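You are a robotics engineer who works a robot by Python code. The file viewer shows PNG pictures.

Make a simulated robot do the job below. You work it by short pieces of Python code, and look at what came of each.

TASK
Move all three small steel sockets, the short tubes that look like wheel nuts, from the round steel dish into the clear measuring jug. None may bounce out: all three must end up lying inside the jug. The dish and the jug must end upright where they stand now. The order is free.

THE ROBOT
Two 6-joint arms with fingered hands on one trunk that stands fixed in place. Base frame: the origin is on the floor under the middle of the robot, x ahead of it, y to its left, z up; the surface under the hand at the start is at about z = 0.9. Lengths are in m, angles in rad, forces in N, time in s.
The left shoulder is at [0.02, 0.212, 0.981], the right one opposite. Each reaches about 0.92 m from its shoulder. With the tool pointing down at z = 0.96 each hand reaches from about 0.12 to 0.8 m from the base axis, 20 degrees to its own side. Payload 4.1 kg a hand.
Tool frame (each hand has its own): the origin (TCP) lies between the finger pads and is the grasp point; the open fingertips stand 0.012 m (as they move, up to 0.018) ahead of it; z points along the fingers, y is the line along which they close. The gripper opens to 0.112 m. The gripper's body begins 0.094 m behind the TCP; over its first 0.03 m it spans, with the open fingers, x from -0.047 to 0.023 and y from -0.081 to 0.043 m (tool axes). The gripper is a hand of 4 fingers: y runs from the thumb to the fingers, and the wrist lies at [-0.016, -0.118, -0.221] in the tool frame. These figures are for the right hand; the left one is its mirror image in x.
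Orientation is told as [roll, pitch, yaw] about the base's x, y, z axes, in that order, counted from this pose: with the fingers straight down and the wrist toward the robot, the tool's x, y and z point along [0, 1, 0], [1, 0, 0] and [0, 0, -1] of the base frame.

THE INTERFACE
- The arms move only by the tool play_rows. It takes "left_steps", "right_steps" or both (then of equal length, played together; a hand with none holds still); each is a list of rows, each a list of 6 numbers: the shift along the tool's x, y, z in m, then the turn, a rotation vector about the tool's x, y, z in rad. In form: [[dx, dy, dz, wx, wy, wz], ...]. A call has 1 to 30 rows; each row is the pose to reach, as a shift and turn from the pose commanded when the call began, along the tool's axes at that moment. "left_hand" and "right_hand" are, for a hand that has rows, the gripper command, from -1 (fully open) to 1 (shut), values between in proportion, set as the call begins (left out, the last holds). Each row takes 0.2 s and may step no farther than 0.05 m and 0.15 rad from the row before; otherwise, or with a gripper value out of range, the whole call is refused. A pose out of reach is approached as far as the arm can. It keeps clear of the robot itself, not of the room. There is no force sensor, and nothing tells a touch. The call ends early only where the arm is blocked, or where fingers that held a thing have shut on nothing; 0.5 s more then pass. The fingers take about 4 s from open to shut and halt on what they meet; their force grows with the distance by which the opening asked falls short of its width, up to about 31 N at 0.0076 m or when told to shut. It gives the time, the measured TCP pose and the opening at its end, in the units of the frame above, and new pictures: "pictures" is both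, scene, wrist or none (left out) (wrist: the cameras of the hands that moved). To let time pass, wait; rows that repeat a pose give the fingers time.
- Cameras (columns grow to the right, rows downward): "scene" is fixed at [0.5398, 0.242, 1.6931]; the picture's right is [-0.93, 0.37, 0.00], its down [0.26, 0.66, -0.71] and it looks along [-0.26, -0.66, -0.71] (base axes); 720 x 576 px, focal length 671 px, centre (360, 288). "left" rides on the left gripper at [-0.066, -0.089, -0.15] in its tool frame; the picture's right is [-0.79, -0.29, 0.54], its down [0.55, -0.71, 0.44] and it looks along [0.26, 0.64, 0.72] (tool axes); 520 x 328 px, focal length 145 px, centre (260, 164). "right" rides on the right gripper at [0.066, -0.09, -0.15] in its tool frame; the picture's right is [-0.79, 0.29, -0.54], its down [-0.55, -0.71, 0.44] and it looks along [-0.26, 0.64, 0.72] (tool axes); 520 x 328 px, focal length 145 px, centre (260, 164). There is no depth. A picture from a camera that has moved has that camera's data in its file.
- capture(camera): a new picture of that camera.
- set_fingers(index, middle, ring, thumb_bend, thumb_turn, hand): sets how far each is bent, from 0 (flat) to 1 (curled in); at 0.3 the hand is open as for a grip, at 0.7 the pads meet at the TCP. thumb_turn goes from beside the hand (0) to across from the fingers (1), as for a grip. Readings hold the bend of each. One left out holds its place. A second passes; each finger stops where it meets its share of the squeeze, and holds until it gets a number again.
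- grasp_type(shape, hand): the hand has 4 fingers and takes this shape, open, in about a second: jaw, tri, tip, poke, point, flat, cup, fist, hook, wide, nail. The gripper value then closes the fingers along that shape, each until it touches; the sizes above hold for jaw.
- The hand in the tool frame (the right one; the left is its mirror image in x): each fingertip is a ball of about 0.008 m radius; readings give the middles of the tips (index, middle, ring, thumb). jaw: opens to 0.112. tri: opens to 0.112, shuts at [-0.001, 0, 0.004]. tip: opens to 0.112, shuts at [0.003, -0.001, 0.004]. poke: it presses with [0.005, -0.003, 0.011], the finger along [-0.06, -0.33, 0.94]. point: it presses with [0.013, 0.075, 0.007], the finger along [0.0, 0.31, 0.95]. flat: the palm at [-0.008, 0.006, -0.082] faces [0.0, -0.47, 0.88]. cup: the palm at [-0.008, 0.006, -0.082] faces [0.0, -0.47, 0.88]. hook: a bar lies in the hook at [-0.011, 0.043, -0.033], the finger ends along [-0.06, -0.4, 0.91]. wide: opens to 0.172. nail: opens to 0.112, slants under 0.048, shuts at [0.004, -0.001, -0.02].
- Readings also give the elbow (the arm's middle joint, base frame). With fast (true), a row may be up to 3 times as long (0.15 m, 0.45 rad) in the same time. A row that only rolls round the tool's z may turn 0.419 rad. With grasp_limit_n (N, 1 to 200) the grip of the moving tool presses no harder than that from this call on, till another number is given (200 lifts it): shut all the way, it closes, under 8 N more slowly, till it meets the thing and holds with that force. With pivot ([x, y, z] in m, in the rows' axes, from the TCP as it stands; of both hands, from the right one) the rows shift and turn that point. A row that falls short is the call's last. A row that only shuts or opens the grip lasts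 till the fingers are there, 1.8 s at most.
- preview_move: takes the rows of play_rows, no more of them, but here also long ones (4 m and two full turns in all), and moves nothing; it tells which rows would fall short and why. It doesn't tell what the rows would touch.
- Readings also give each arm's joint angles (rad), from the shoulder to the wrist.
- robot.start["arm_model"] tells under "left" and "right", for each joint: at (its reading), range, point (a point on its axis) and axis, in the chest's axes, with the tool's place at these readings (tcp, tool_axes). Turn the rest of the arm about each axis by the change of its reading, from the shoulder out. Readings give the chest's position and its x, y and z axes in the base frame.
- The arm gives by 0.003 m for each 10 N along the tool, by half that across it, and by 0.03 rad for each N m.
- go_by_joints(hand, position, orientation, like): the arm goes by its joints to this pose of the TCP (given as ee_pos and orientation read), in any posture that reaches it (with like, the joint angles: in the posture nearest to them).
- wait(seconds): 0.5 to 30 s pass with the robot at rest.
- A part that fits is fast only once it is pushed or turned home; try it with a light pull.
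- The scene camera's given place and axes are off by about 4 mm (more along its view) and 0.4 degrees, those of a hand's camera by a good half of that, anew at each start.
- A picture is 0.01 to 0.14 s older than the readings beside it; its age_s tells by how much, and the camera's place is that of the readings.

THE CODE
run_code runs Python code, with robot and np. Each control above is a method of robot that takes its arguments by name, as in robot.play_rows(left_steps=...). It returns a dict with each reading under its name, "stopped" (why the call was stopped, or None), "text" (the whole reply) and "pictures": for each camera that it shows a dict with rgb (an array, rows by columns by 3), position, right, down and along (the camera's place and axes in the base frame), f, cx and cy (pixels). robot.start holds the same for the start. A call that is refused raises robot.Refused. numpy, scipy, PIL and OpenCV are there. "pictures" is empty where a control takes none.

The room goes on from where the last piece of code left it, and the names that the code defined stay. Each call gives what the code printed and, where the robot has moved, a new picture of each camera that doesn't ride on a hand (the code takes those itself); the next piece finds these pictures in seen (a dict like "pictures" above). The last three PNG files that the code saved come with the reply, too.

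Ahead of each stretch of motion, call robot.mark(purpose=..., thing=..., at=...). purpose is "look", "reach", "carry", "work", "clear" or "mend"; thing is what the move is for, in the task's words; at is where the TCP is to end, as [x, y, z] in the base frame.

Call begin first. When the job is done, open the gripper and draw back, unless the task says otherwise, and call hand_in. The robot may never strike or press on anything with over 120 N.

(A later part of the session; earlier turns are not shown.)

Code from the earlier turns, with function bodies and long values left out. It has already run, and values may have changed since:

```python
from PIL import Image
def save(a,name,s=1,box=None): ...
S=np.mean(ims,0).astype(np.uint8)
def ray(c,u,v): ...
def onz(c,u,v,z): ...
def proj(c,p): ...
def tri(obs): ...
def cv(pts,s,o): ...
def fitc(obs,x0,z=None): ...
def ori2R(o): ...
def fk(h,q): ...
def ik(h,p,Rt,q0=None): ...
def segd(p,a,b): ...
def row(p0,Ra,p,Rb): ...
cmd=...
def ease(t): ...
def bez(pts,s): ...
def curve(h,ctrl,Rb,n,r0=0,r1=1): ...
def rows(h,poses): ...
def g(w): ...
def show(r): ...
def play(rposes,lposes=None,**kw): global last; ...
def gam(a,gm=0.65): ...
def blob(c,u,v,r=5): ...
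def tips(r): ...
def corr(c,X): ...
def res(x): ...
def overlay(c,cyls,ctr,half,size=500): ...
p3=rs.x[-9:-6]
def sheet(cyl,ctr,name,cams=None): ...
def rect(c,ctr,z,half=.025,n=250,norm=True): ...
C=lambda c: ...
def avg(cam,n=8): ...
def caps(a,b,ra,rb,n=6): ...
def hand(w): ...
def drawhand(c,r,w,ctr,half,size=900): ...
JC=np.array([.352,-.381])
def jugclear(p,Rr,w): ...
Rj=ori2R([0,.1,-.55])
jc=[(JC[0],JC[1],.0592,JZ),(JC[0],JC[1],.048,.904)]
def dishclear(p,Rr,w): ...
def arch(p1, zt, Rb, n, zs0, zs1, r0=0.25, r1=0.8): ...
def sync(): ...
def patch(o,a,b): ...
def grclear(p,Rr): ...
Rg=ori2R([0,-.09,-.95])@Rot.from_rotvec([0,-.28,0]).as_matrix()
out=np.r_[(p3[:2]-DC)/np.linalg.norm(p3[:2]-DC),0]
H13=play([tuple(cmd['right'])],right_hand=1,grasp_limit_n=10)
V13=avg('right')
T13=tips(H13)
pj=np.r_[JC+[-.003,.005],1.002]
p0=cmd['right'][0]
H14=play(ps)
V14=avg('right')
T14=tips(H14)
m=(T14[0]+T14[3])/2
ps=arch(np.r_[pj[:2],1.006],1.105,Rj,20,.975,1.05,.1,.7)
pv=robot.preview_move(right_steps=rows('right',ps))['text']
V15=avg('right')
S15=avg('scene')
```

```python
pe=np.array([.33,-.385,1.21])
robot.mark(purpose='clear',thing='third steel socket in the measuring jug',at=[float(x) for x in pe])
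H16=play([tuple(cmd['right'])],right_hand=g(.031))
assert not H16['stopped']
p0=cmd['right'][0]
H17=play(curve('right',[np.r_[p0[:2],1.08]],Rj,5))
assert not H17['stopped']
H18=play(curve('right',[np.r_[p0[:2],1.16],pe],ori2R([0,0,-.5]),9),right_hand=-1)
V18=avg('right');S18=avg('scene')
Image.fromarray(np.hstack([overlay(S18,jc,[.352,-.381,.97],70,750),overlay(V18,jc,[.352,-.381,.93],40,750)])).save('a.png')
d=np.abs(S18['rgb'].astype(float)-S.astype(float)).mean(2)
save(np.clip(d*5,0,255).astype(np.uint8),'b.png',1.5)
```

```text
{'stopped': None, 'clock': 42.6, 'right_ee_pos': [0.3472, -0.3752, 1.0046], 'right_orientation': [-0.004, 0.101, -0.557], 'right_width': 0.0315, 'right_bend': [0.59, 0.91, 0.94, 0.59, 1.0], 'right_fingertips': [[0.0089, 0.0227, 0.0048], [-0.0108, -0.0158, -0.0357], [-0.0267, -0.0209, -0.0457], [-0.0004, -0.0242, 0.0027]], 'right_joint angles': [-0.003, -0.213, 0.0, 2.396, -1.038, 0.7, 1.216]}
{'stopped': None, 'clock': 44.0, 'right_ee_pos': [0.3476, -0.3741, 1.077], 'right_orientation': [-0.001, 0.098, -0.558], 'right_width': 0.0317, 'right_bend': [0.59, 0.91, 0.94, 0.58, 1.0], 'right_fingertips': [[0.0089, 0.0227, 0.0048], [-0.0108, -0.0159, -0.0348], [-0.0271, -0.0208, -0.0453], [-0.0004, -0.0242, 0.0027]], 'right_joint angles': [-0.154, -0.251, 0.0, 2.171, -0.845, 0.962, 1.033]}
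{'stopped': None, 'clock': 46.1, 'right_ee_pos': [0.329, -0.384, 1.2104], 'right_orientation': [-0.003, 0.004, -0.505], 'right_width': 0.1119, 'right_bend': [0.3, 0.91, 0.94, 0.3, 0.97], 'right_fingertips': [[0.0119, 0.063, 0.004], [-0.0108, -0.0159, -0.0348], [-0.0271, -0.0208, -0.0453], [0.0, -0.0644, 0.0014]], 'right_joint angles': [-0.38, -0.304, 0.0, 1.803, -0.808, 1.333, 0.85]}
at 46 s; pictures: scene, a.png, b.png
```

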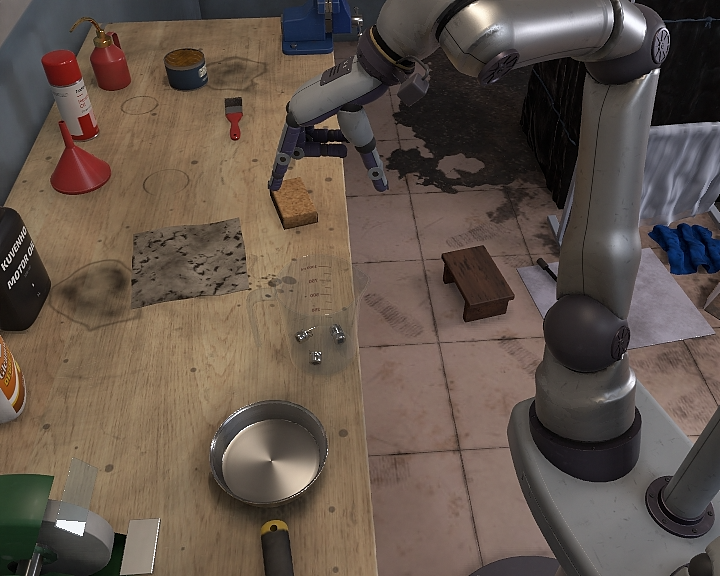

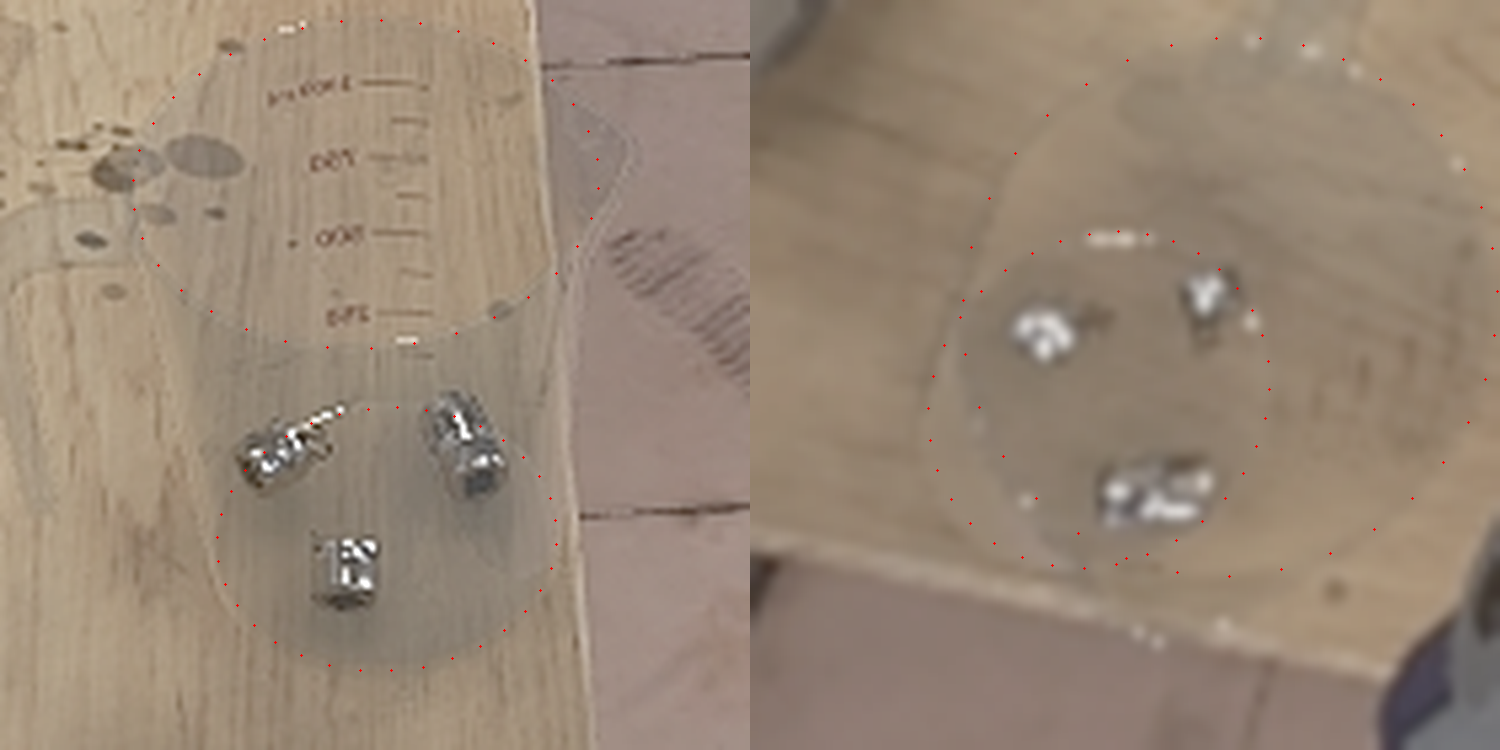

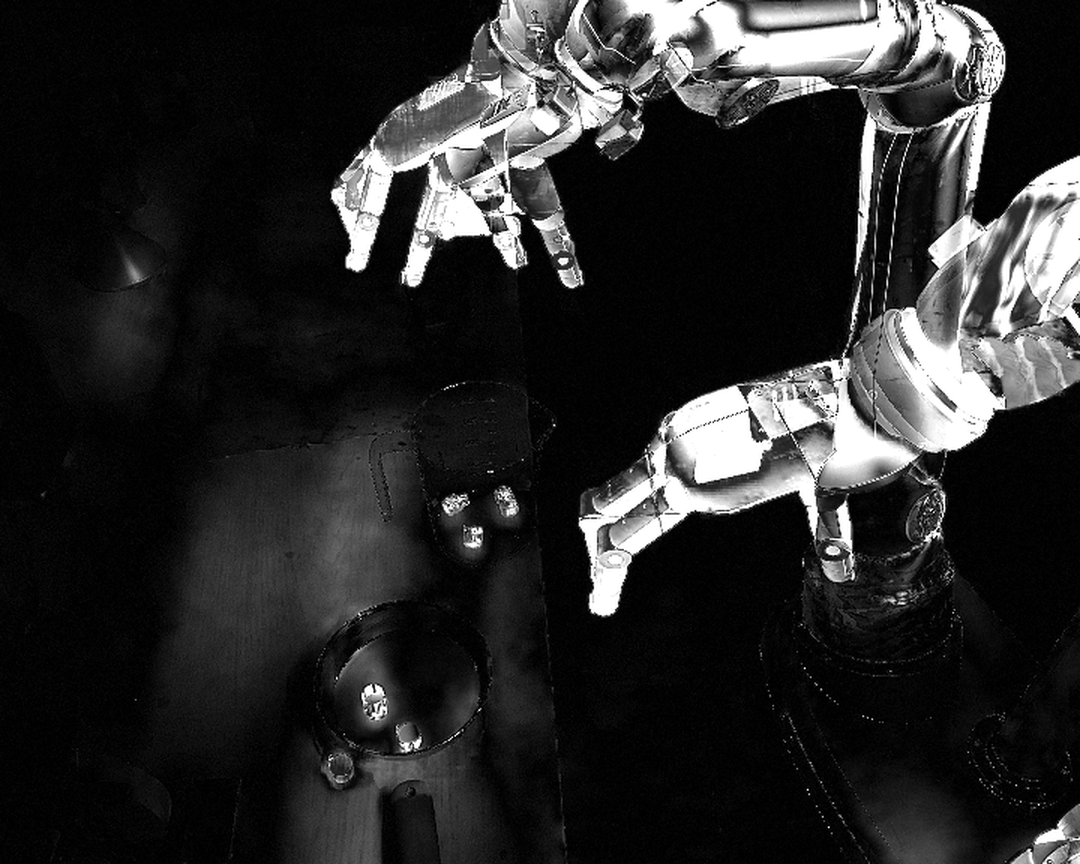

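Request:
hand_in()

```text
Handed in.
```

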